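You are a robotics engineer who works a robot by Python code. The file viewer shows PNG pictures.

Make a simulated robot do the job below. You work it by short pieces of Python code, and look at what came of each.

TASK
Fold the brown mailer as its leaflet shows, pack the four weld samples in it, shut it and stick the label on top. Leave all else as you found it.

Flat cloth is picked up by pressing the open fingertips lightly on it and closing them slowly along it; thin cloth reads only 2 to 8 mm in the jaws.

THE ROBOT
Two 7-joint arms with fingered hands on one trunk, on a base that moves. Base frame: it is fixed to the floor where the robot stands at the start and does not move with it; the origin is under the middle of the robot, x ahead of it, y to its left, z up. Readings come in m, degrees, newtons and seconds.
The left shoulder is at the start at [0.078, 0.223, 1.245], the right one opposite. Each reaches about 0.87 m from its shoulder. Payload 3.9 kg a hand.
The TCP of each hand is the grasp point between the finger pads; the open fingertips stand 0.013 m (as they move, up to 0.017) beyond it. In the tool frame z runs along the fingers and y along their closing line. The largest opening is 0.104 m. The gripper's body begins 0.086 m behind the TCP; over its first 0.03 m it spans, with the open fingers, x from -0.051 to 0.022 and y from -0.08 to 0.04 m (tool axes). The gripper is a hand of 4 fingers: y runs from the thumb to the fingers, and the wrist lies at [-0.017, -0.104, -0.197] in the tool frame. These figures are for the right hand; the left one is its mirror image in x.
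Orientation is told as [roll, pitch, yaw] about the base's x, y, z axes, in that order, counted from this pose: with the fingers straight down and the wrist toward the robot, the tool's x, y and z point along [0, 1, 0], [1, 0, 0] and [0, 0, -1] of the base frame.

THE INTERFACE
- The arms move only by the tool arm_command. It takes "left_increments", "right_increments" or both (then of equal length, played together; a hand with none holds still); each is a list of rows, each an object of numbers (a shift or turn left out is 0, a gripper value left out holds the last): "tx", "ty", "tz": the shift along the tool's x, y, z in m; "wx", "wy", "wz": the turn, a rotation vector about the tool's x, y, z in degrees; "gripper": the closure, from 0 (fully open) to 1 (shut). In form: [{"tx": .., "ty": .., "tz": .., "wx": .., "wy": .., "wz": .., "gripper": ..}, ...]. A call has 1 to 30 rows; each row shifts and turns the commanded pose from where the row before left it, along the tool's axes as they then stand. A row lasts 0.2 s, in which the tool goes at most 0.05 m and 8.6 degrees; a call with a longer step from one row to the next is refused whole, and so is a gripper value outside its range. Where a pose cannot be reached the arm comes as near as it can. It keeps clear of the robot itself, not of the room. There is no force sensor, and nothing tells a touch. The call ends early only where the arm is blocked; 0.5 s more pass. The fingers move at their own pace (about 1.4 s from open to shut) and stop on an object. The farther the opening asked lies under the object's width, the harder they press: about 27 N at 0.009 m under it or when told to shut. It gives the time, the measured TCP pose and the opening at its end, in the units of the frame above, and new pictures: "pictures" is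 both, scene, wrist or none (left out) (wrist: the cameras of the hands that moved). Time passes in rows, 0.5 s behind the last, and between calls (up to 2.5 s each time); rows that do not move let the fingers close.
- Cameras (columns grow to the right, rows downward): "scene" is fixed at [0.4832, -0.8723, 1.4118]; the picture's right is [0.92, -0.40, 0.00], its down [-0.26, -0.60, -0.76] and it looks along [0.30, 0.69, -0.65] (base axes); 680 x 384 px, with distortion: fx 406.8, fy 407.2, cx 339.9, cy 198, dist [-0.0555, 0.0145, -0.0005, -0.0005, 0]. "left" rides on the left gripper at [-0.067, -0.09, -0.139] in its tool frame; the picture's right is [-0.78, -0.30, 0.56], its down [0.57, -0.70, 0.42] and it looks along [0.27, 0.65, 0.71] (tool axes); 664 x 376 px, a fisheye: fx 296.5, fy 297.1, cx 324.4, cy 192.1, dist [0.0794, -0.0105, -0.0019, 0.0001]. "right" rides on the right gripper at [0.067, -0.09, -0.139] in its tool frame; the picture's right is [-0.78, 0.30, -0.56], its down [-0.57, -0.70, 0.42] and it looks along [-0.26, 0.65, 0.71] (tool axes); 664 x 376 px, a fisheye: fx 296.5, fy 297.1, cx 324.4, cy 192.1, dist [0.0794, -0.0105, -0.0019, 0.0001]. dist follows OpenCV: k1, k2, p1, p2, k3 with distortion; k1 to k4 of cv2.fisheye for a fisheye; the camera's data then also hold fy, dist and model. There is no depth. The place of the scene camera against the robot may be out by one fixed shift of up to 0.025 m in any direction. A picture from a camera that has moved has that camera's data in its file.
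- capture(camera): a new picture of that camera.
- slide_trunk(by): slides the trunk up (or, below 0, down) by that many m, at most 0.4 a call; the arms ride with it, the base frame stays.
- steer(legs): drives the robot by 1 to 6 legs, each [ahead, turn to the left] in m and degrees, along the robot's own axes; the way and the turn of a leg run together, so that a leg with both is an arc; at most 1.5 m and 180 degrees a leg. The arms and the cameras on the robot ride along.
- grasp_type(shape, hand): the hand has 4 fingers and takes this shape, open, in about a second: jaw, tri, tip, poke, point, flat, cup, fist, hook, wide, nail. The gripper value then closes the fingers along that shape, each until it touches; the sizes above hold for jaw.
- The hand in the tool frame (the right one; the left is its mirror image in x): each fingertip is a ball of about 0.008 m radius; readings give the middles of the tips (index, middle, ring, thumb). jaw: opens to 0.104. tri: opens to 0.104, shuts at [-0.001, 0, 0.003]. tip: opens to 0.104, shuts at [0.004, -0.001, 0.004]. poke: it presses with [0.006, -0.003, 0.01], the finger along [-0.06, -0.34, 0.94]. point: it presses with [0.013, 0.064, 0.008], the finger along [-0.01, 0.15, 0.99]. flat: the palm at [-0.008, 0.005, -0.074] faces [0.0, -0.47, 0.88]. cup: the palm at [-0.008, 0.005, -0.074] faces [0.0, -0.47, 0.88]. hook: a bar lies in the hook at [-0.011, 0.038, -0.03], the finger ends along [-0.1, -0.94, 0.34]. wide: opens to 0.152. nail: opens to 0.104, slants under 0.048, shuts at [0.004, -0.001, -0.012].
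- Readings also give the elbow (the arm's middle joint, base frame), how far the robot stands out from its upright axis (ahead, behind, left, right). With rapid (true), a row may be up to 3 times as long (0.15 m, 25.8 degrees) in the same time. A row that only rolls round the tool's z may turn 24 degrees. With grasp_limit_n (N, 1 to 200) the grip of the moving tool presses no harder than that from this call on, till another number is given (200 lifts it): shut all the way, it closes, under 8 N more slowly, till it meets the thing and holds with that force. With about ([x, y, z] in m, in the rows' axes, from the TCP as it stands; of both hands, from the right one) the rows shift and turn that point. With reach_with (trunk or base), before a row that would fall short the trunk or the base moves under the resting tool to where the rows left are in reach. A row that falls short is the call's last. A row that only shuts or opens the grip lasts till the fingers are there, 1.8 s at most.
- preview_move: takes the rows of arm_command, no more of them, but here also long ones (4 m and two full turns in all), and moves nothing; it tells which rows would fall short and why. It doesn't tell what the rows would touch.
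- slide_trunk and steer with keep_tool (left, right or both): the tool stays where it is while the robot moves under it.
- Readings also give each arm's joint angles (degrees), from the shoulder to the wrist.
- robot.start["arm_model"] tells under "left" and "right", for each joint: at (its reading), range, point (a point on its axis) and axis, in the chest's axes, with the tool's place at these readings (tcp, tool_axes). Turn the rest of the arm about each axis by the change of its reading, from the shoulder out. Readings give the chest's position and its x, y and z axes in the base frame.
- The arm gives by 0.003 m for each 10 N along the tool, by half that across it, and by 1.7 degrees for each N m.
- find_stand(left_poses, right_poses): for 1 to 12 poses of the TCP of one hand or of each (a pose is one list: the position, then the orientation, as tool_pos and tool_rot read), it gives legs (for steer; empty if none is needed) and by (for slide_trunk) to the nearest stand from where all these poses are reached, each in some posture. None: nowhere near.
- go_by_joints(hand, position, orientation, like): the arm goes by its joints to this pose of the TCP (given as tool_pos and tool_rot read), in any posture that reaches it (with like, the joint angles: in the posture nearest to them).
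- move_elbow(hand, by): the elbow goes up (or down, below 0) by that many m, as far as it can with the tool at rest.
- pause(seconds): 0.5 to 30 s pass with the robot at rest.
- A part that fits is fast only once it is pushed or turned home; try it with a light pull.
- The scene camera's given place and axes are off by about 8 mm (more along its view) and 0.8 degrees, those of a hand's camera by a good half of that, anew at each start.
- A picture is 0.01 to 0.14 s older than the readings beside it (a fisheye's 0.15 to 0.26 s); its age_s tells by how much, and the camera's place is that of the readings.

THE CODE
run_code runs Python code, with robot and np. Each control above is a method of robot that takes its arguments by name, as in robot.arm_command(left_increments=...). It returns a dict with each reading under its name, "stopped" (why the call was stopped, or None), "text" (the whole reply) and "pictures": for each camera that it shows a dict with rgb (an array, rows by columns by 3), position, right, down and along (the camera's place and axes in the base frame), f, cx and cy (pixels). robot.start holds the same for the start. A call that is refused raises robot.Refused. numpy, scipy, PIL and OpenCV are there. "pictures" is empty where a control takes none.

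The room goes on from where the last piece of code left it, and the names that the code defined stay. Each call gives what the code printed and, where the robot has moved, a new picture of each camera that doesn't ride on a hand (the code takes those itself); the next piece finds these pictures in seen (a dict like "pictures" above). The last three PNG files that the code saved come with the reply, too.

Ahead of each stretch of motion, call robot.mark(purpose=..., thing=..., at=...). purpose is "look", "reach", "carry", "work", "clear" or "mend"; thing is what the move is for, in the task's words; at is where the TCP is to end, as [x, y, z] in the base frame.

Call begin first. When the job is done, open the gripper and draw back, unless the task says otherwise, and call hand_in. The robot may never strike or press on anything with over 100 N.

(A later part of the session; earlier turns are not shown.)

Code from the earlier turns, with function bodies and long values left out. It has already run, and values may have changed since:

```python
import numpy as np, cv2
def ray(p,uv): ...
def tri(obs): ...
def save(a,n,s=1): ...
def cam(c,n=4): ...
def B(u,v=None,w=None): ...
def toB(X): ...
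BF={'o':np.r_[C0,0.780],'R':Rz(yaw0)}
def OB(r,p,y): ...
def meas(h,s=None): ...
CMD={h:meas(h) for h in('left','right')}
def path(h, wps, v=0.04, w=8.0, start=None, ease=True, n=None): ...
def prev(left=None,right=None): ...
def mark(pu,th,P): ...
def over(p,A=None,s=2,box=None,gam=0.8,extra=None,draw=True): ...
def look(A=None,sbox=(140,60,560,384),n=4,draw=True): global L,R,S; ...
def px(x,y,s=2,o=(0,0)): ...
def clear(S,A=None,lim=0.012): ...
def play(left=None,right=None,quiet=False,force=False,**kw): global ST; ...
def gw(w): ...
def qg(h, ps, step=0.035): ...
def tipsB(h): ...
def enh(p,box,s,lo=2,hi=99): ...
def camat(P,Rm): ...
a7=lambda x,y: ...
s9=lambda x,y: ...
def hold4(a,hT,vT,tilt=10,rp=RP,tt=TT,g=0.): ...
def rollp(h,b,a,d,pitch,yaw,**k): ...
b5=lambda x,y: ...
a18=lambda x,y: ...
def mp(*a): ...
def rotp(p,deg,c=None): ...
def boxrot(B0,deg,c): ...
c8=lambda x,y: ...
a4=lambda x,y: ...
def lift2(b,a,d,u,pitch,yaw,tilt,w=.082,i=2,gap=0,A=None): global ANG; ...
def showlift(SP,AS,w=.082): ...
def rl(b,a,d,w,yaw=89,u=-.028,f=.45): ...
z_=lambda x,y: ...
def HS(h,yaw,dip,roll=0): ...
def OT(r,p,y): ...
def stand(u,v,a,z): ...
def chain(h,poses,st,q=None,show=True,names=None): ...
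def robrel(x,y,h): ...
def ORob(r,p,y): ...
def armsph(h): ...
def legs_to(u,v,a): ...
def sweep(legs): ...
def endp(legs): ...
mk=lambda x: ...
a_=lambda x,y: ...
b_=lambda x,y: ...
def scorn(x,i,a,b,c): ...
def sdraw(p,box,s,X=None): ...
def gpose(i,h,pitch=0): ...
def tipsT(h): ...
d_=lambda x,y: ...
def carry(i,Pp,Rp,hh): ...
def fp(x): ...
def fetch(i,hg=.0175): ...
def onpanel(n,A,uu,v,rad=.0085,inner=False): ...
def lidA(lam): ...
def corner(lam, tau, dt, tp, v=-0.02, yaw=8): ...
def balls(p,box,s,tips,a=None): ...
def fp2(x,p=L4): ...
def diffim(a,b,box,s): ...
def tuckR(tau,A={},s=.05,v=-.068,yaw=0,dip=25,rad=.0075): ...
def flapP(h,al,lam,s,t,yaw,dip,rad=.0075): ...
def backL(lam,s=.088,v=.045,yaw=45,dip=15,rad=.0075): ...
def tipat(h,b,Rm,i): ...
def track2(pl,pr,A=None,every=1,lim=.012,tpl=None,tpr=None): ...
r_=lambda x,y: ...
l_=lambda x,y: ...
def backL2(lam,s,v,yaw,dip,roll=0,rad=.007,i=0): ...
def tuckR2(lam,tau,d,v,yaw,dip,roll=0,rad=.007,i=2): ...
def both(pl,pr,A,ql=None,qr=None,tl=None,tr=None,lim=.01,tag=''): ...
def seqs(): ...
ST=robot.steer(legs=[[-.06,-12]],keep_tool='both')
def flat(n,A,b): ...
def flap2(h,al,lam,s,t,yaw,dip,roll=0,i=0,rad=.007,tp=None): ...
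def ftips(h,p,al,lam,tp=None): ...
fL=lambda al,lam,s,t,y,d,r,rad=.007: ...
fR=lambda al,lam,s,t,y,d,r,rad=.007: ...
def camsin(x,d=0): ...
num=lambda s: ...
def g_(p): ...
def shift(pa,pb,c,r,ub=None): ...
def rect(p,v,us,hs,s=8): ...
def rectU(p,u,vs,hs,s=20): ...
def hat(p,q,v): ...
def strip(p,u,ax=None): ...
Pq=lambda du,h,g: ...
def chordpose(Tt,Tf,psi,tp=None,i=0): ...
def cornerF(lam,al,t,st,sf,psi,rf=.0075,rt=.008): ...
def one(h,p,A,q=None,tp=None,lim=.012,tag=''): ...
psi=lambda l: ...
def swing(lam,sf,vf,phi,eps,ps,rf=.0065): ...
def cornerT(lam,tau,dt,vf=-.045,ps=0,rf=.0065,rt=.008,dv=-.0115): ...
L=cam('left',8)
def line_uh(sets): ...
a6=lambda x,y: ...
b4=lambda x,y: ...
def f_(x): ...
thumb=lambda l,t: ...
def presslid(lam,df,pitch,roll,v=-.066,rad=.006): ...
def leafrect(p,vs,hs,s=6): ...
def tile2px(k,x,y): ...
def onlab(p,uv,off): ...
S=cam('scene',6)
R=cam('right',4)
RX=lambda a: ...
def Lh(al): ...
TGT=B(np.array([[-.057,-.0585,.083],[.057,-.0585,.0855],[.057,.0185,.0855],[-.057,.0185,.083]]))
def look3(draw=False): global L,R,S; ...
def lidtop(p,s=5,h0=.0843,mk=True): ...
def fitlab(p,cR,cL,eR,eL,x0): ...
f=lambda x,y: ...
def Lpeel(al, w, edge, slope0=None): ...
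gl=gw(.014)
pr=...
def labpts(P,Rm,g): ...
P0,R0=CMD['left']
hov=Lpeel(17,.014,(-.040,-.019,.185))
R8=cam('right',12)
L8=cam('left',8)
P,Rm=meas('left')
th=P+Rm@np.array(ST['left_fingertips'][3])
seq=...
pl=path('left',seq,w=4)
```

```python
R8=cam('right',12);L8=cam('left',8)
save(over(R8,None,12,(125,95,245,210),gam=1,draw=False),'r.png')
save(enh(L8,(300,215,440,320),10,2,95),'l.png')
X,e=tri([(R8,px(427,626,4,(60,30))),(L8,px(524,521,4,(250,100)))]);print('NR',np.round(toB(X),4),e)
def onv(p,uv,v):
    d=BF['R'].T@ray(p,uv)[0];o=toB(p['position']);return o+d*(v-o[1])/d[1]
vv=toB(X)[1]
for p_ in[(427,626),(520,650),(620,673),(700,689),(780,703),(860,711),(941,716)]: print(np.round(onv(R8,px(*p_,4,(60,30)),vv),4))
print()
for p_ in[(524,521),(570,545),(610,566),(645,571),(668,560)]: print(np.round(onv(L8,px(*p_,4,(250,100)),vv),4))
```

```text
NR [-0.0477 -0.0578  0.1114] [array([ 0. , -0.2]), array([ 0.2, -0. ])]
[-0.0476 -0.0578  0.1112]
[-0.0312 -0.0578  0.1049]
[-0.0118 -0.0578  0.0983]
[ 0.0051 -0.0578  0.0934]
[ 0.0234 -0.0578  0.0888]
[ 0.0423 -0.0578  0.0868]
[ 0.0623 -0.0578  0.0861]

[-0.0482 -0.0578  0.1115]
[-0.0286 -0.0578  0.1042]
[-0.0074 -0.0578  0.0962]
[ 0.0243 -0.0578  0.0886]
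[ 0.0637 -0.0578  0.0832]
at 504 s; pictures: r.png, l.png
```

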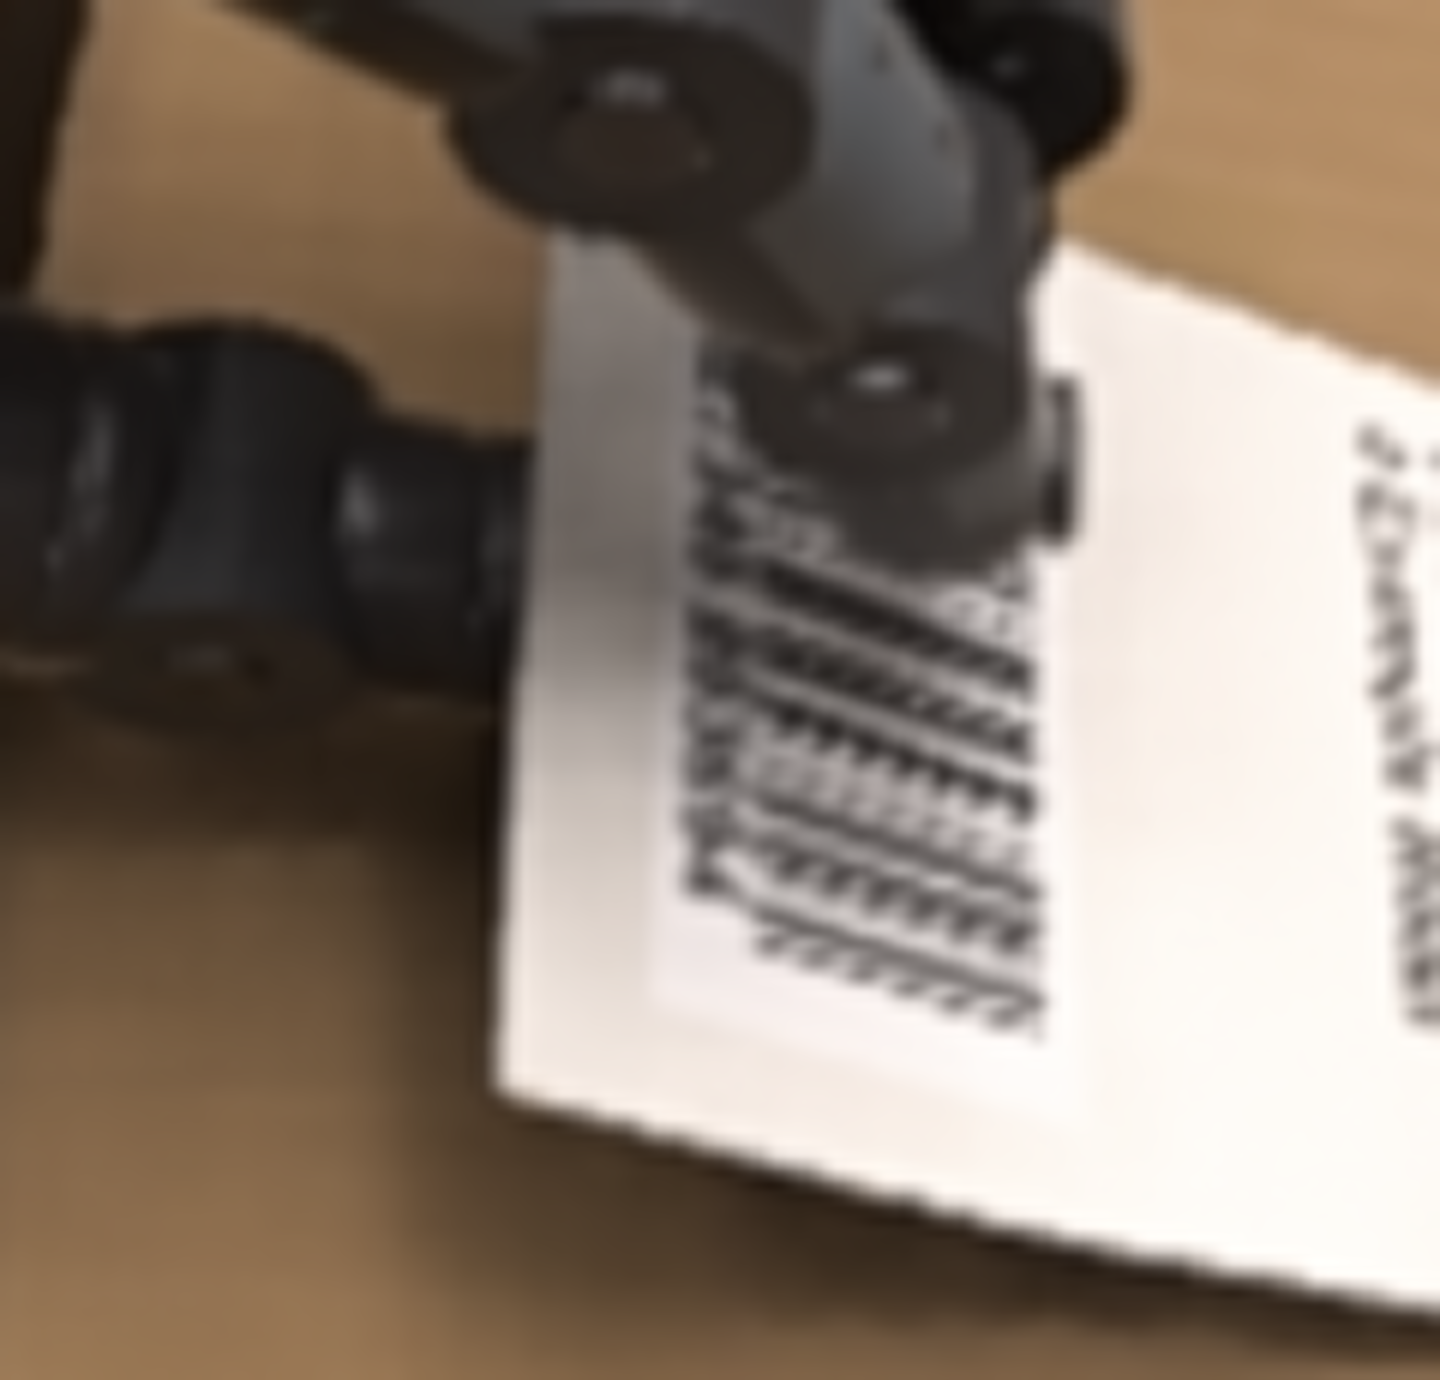

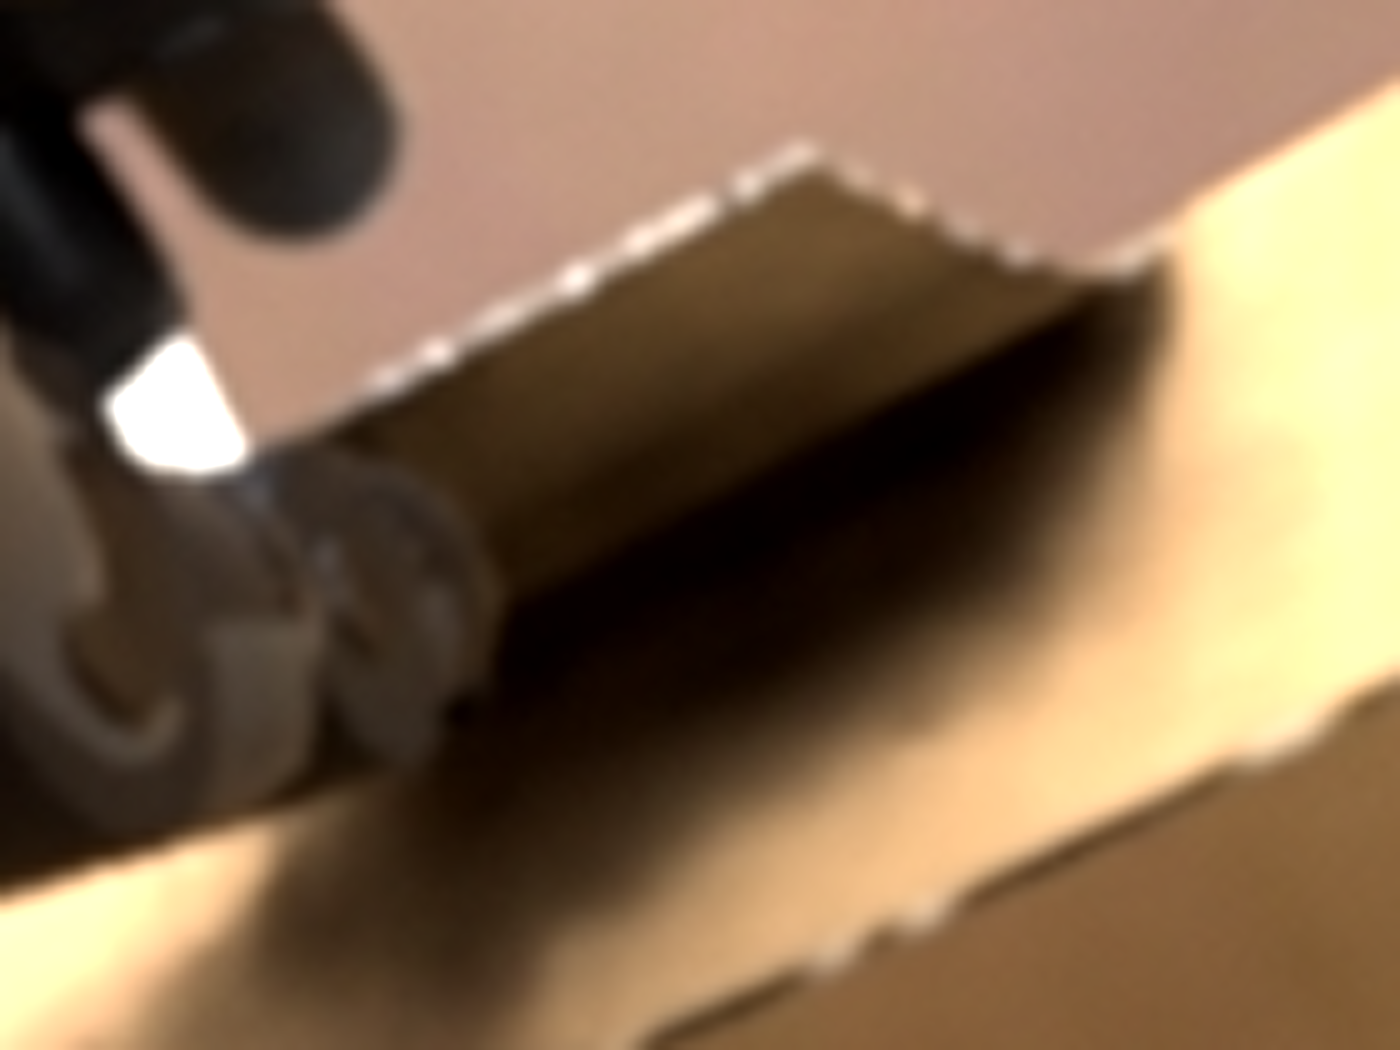

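```python
P0,R0=CMD['left']
Pl=P0+BF['R']@np.array([-.0075,0,-.002])
pl=path('left',[(Pl,R0,None)],v=.002)
Rr=OB(0,0,55)
pr=path('right',[(B(.035,-.05,.132),Rr,None),(B(.032,-.02,.111),Rr,None)],v=.018)
track2(pl,pr,None,2,.02)
mark('mend','label',pr[-1][0])
play(left=pl,right=pr)
print(tipsB('right'),tipsB('left'))
def look4():
    global L,R,S
    L=cam('left',5);R=cam('right',5);S=cam('scene',5)
    save(over(L,None,4,(250,100,620,376),gam=.7,draw=False,extra=TGT),'l.png')
    save(over(S,None,7,(200,90,370,260),draw=False,extra=TGT),'s.png')
    save(lidtop(R),'r.png')
look4()
```

```text
0 LR82  | l [-0.031, -0.025, 0.128] q4 111 m32 F:13(#43) lid:10(#46) tuck:14(#44) | r [0.04, -0.092, 0.145] q4 93 m50 
2 LR63  | l [-0.035, -0.025, 0.127] q4 112 m31 F:11(#43) lid:9(#46) tuck:13(#44) | r [0.038, -0.058, 0.137] q4 90 m53 
4 LR52  | l [-0.037, -0.025, 0.126] q4 112 m31 F:11(#43) lid:8(#46) tuck:12(#44) | r [0.035, -0.027, 0.123] q4 87 m56 
6 LR41  | r [0.033, -0.006, 0.107] q4 83 m57 lid:13(#20)
left B [-0.0485 -0.0184  0.1157] err mm [0.3 0.1 0.6] deg 0.2 w 0.0129 q [-4.1, 14.0, -35.9, 112.4, 104.2, 34.4, -96.7]
right B [ 0.0319 -0.0199  0.1105] err mm [-0.1  0.1 -0.5] deg 0.1 w 0.0081 q [64.5, 36.5, -72.4, 84.6, 64.1, -44.5, 15.7]
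[[ 0.0321 -0.0048  0.1062]
 [ 0.047  -0.0169  0.1071]
 [ 0.0642 -0.0271  0.1105]
 [ 0.0247 -0.0304  0.1076]] [[-0.0367 -0.0251  0.1264]
 [-0.0392 -0.0062  0.1247]
 [-0.0411  0.0135  0.1262]
 [-0.0539 -0.0193  0.1008]]
at 506 s; pictures: scene, l.png, s.png, r.png
```

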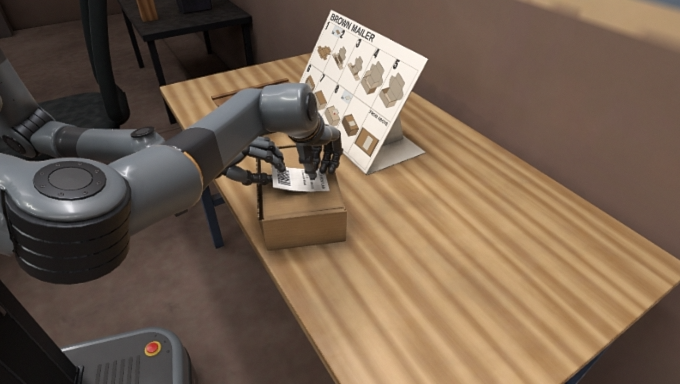

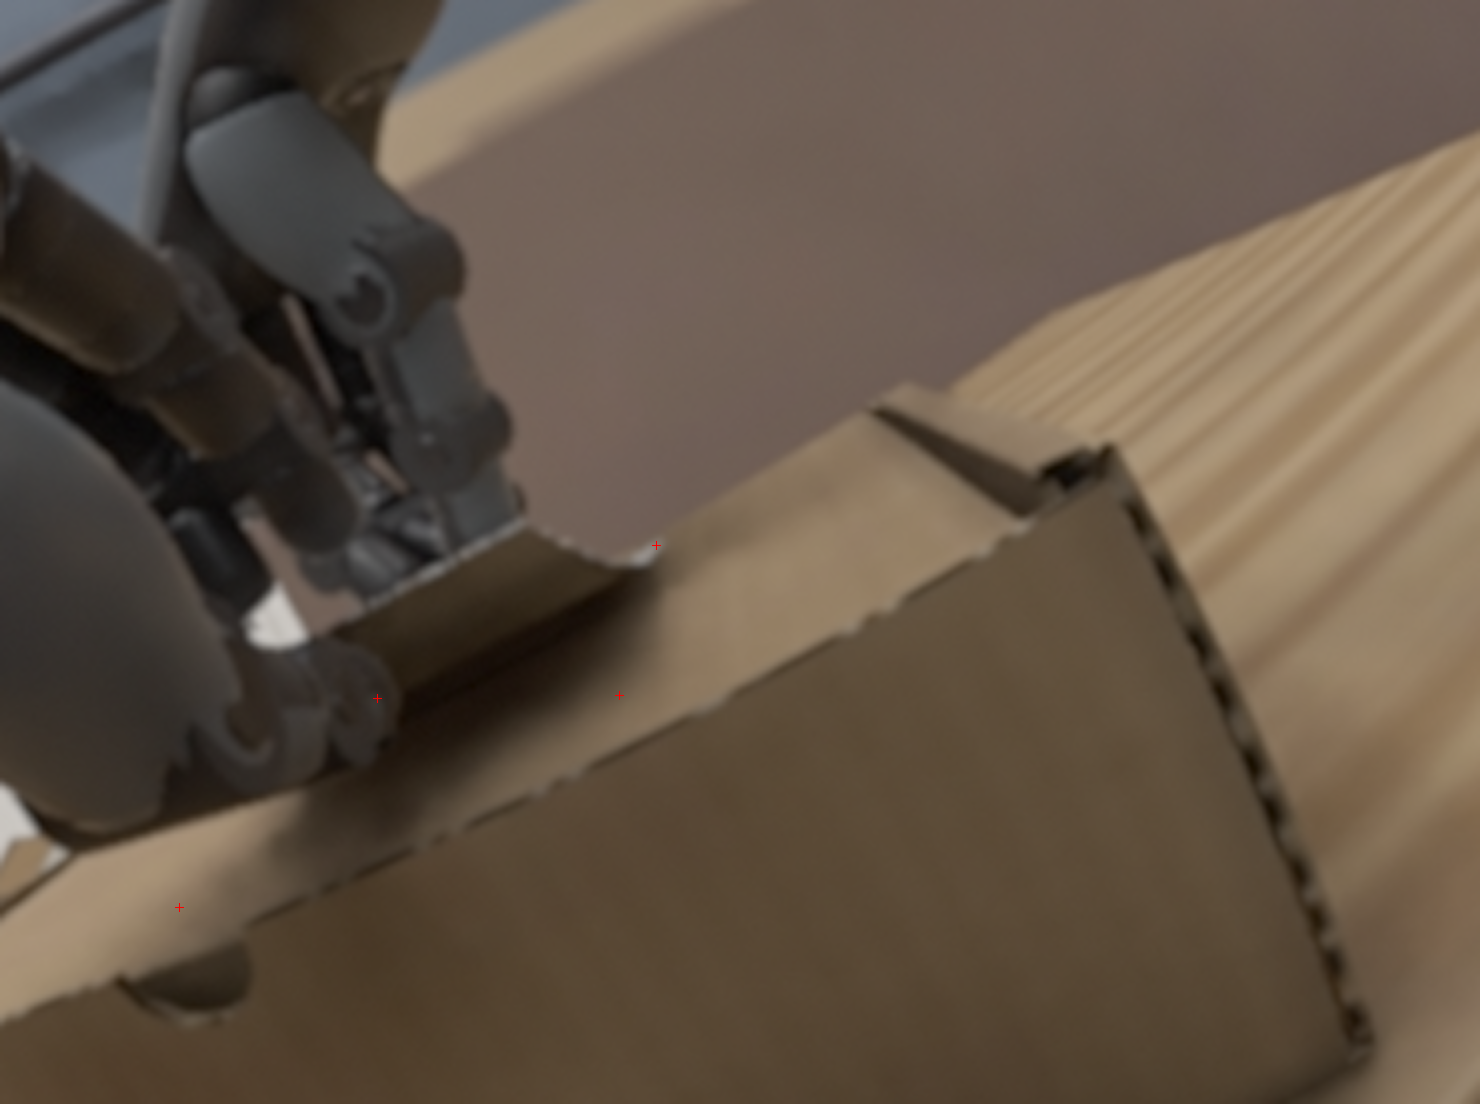

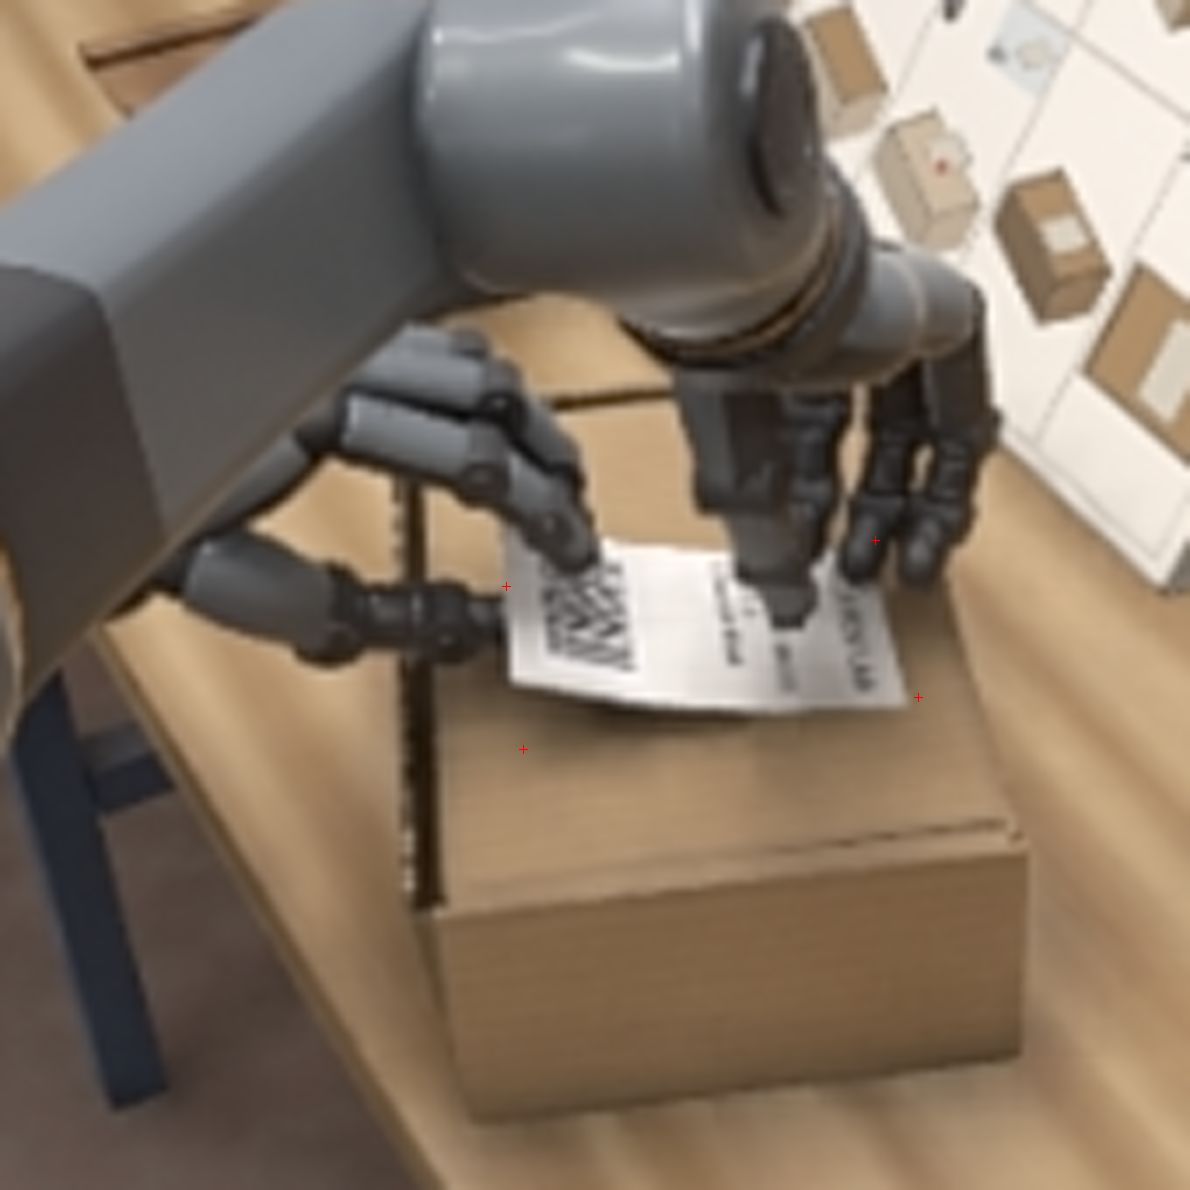

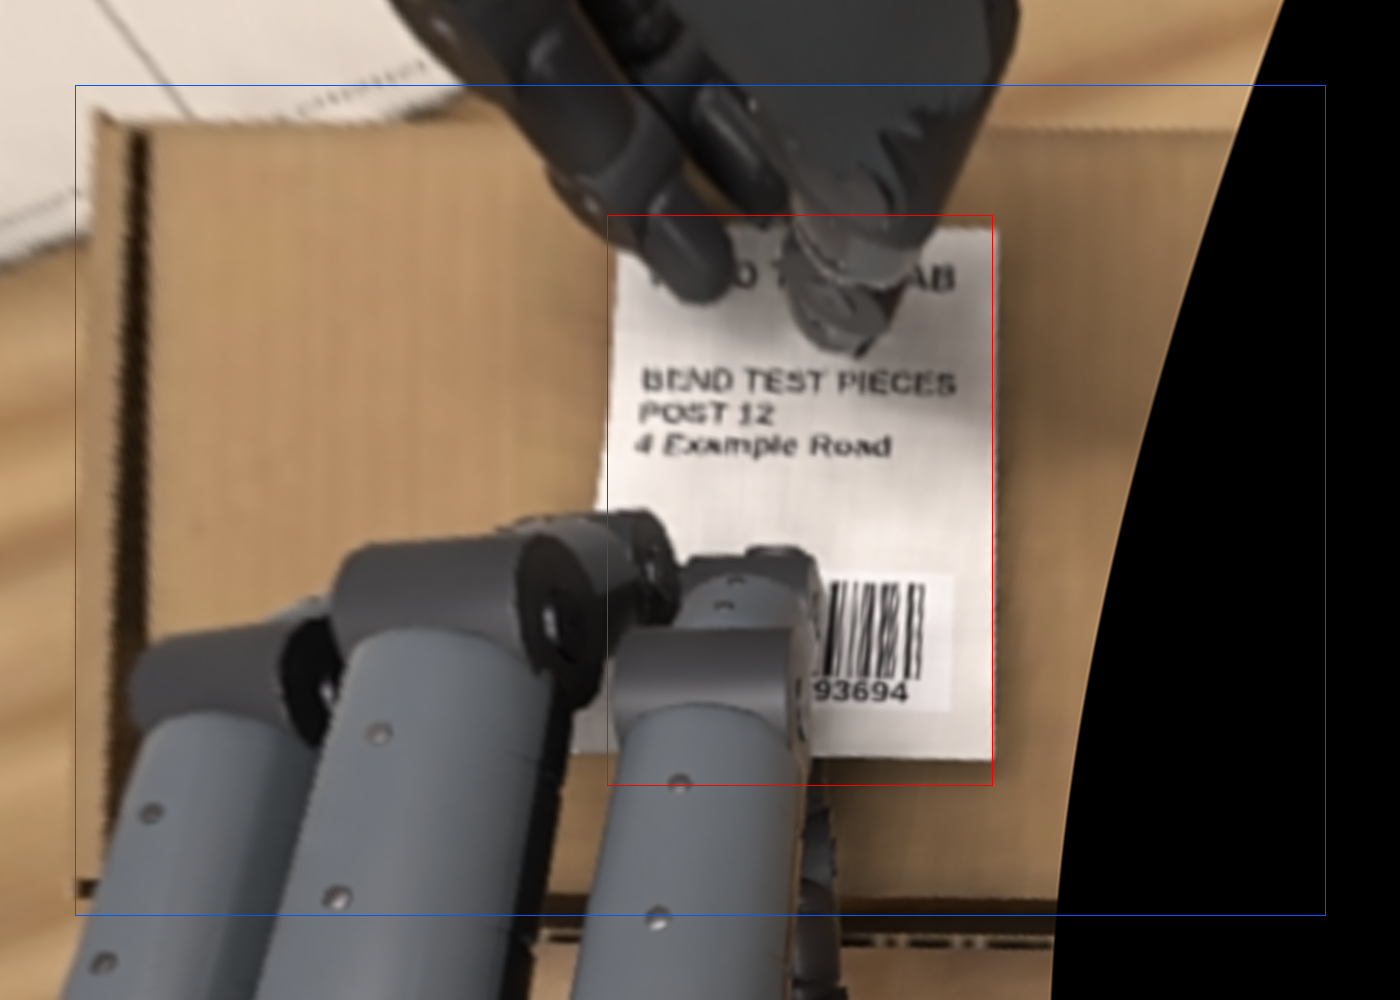

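```python
pr=path('right',[(B(.032,-.02,.101),Rr,None,.005),(B(.032,-.02,.0945),Rr,None,.003)])
pr+=[pr[-1]]*2
mark('work','press the label on the lid',pr[-1][0])
play(right=pr)
print(tipsB('right'))
Ra=cam('right',5);La=cam('left',5)
P0,R0=CMD['left']
Pl=P0+BF['R']@np.array([-.005,0,0])
mark('clear','label',Pl)
play(left=path('left',[(Pl,R0,None)],v=.002))
look4()
save(np.hstack([lidtop(Ra)[:,400:1150],lidtop(R)[:,400:1150]]),'r.png')
save(np.vstack([enh(La,(300,205,440,305),8,2,95),enh(L,(300,205,440,305),8,2,95)]),'l.png')
```

```text
left B [-0.0487 -0.0192  0.1153] err mm [ 0.  -0.6  0.2] deg 0.2 w 0.0129 q [-4.0, 14.0, -36.0, 112.3, 104.2, 34.4, -96.7]
right B [ 0.032  -0.0191  0.0979] err mm [-0.   0.9  3.4] deg 0.2 w 0.0078 q [63.7, 35.2, -72.9, 82.7, 63.5, -43.5, 15.1]
[[ 0.0322 -0.0041  0.0936]
 [ 0.048  -0.016   0.0929]
 [ 0.0643 -0.0264  0.098 ]
 [ 0.0233 -0.0301  0.0945]]
left B [-0.0531 -0.0184  0.1171] err mm [0.7 0.2 2. ] deg 0.2 w 0.0129 q [-4.7, 14.4, -36.1, 113.1, 104.1, 34.5, -96.8]
right B [ 0.0324 -0.0191  0.0982] err mm [0.4 0.9 3.7] deg 0.3 w 0.0085 q [63.6, 35.2, -72.9, 82.7, 63.2, -43.2, 15.2]
at 509 s; pictures: scene, s.png, r.png, l.png
```

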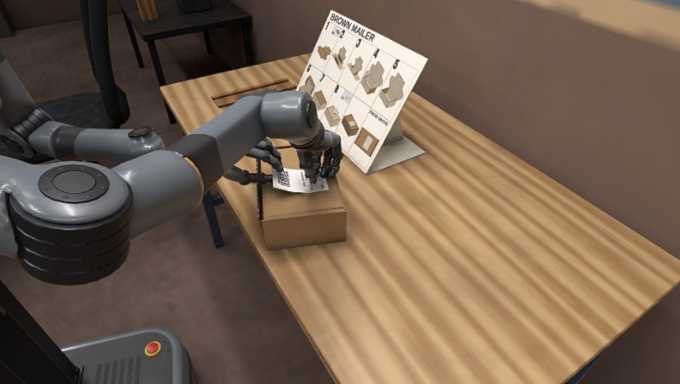

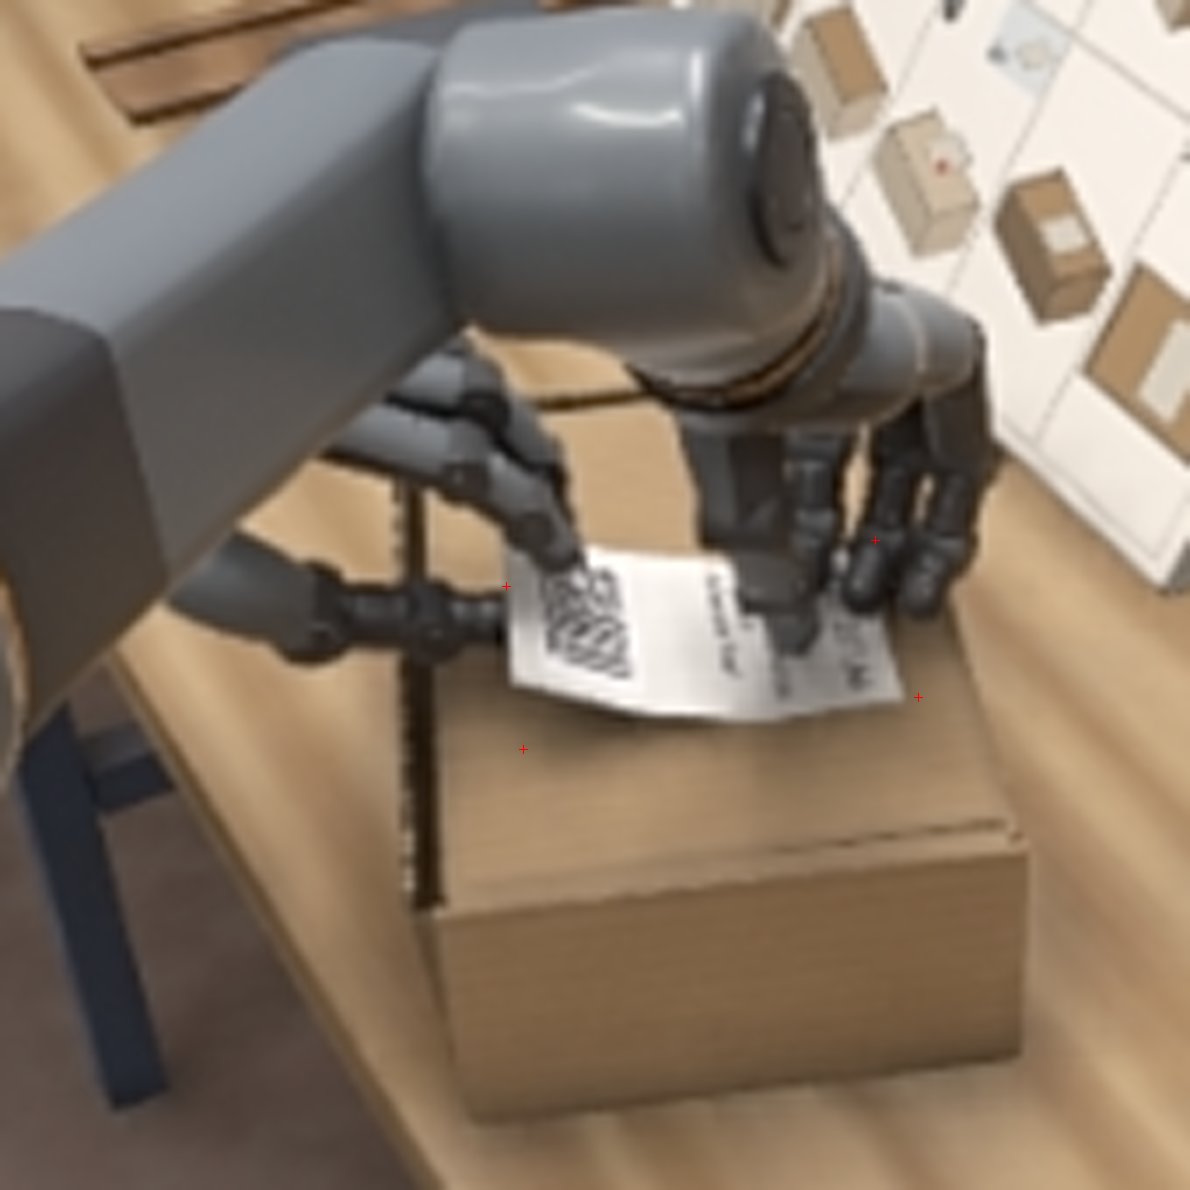

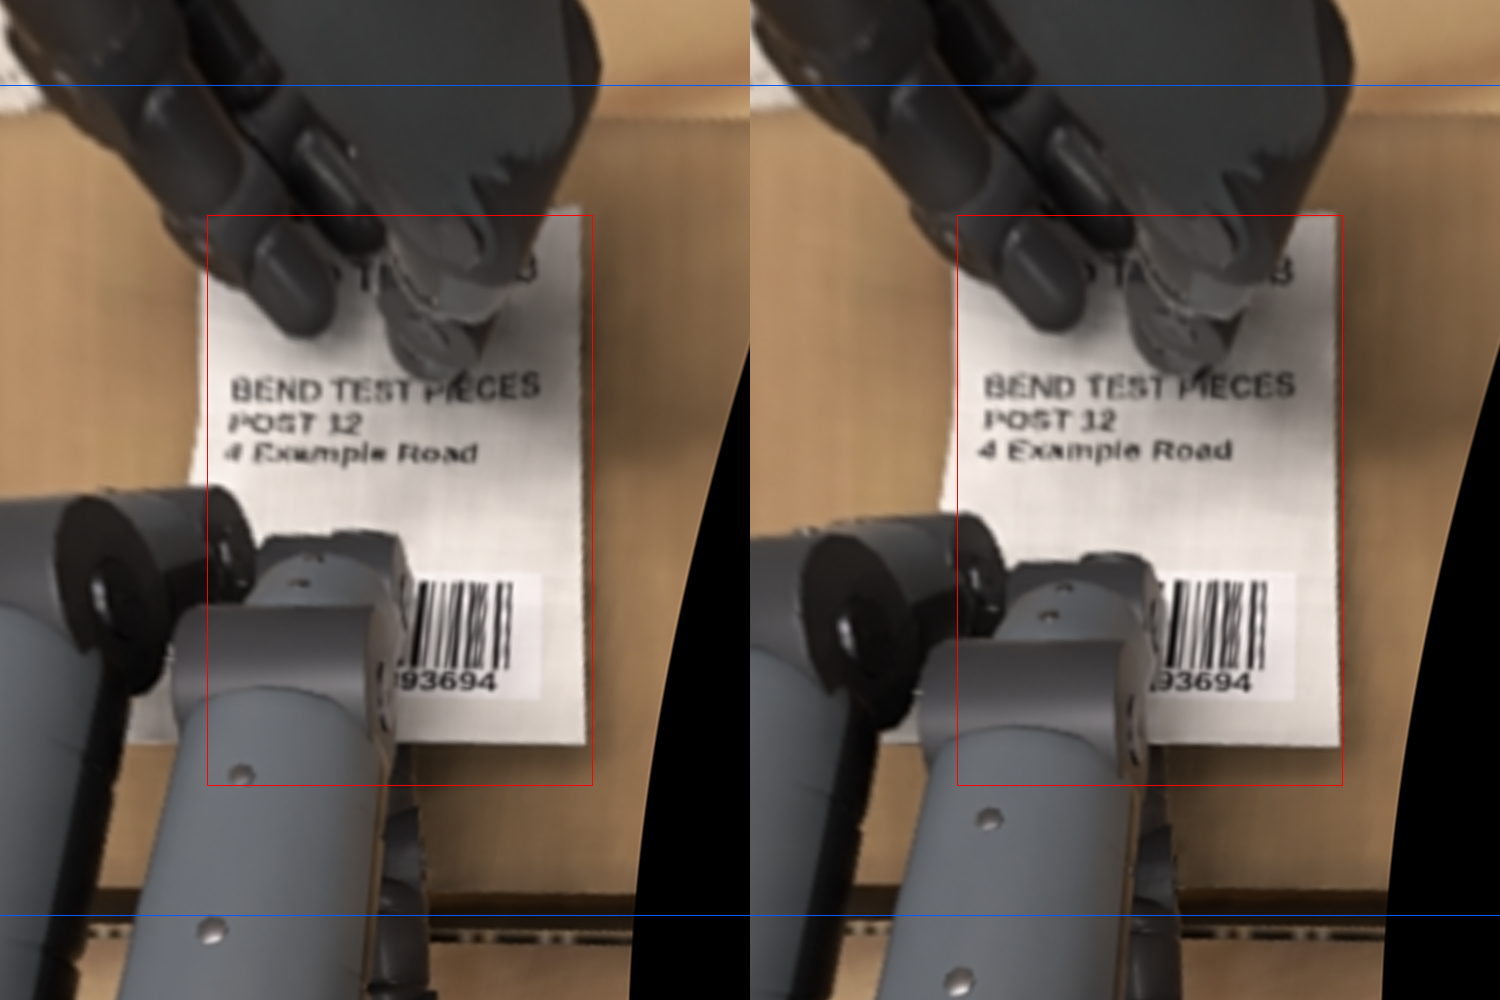

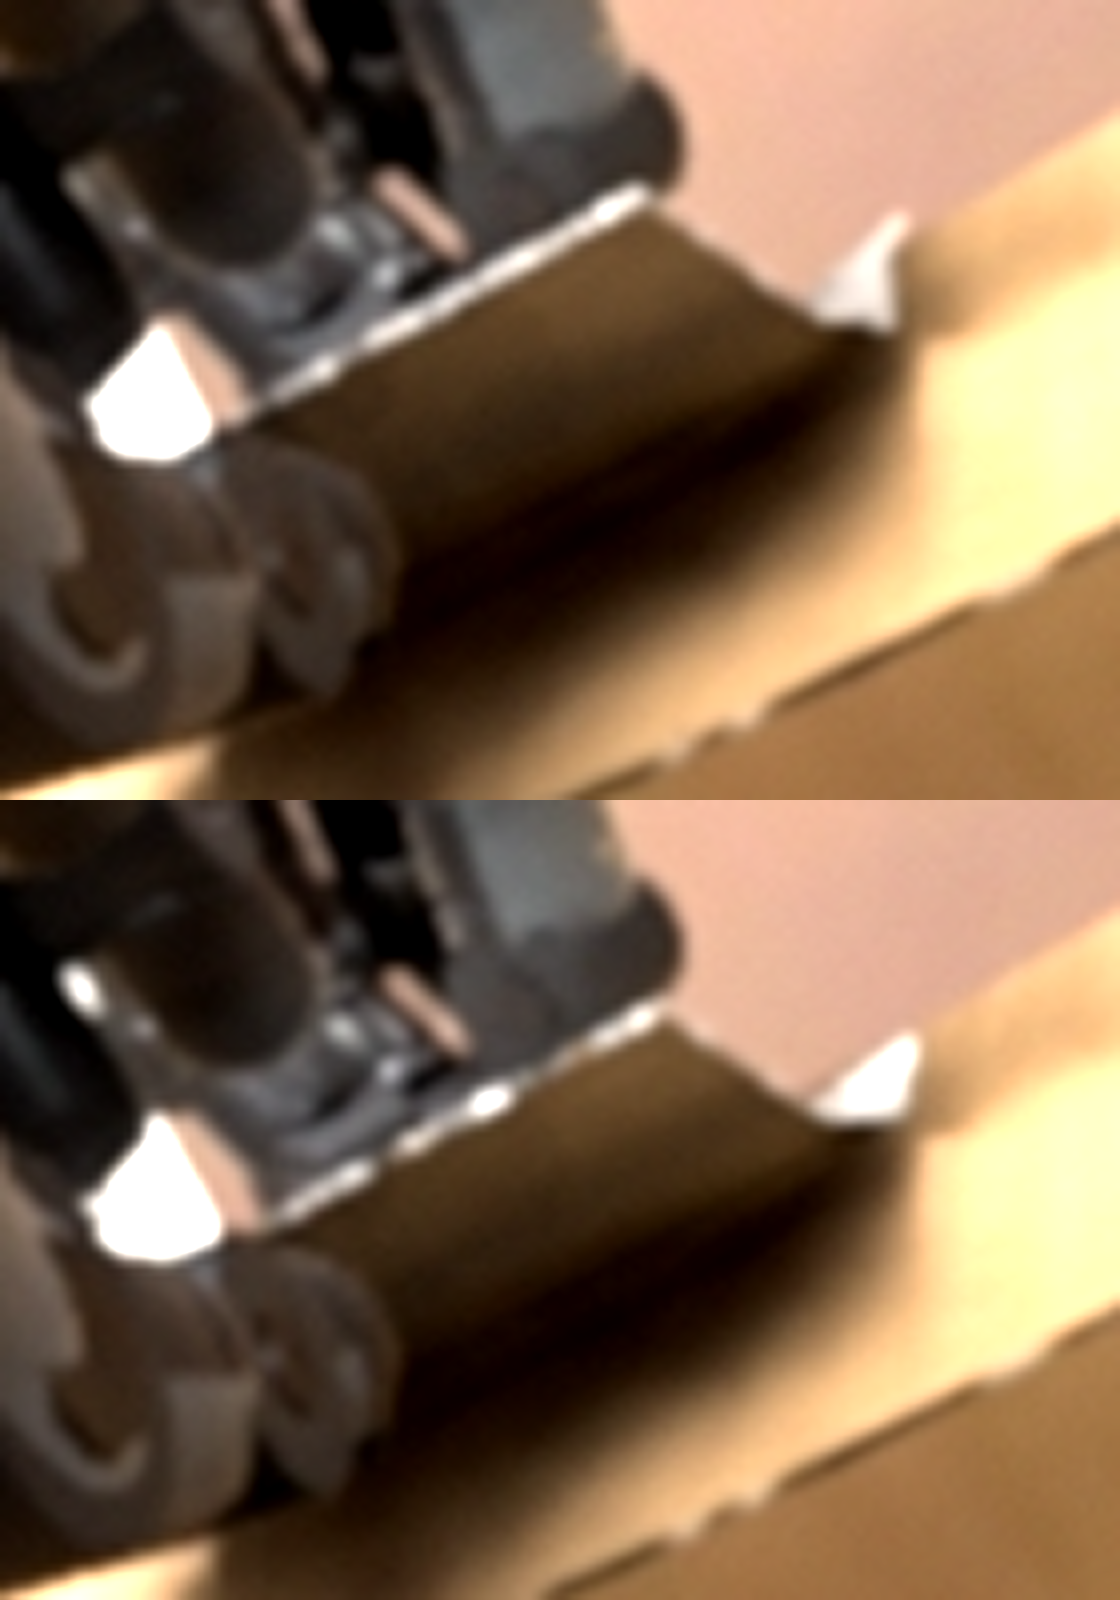

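```python
P0,R0=CMD['left']
Pl=P0+BF['R']@np.array([-.035,0.002,0.004])
pl=path('left',[(P0+BF['R']@np.array([-.012,0,0]),R0,None,.003),(Pl,R0,None,.007)])
track2(pl,None,None,2,.02)
mark('clear','label',Pl)
play(left=pl)
look4()
```

```text
0 LR37  | l [-0.043, -0.025, 0.126] q4 113 m30 F:10(#44) lid:8(#46) tuck:12(#45)
2 LR39  | l [-0.048, -0.025, 0.126] q4 114 m29 F:10(#44) lid:8(#46) tuck:11(#45)
4 LR42  | l [-0.055, -0.025, 0.126] q4 115 m28 F:9(#45) lid:8(#46) tuck:11(#46)
6 LR46  | l [-0.066, -0.024, 0.128] q4 117 m26 F:9(#46) lid:12(#46) tuck:13(#46)
8 LR52  | l [-0.077, -0.023, 0.13] q4 119 m24 F:13(#46) lid:20(#46) tuck:20(#46)
left B [-0.0881 -0.015   0.1186] err mm [ 0.7  1.6 -0.5] deg 0.2 w 0.0129 q [-10.2, 16.9, -38.1, 119.1, 102.0, 35.5, -96.5]
right B [ 0.0325 -0.019   0.098 ] err mm [0.5 1.  3.5] deg 0.4 w 0.0107 q [63.6, 35.2, -72.9, 82.7, 63.2, -43.2, 15.1]
at 512 s; pictures: scene, l.png, s.png, r.png
```

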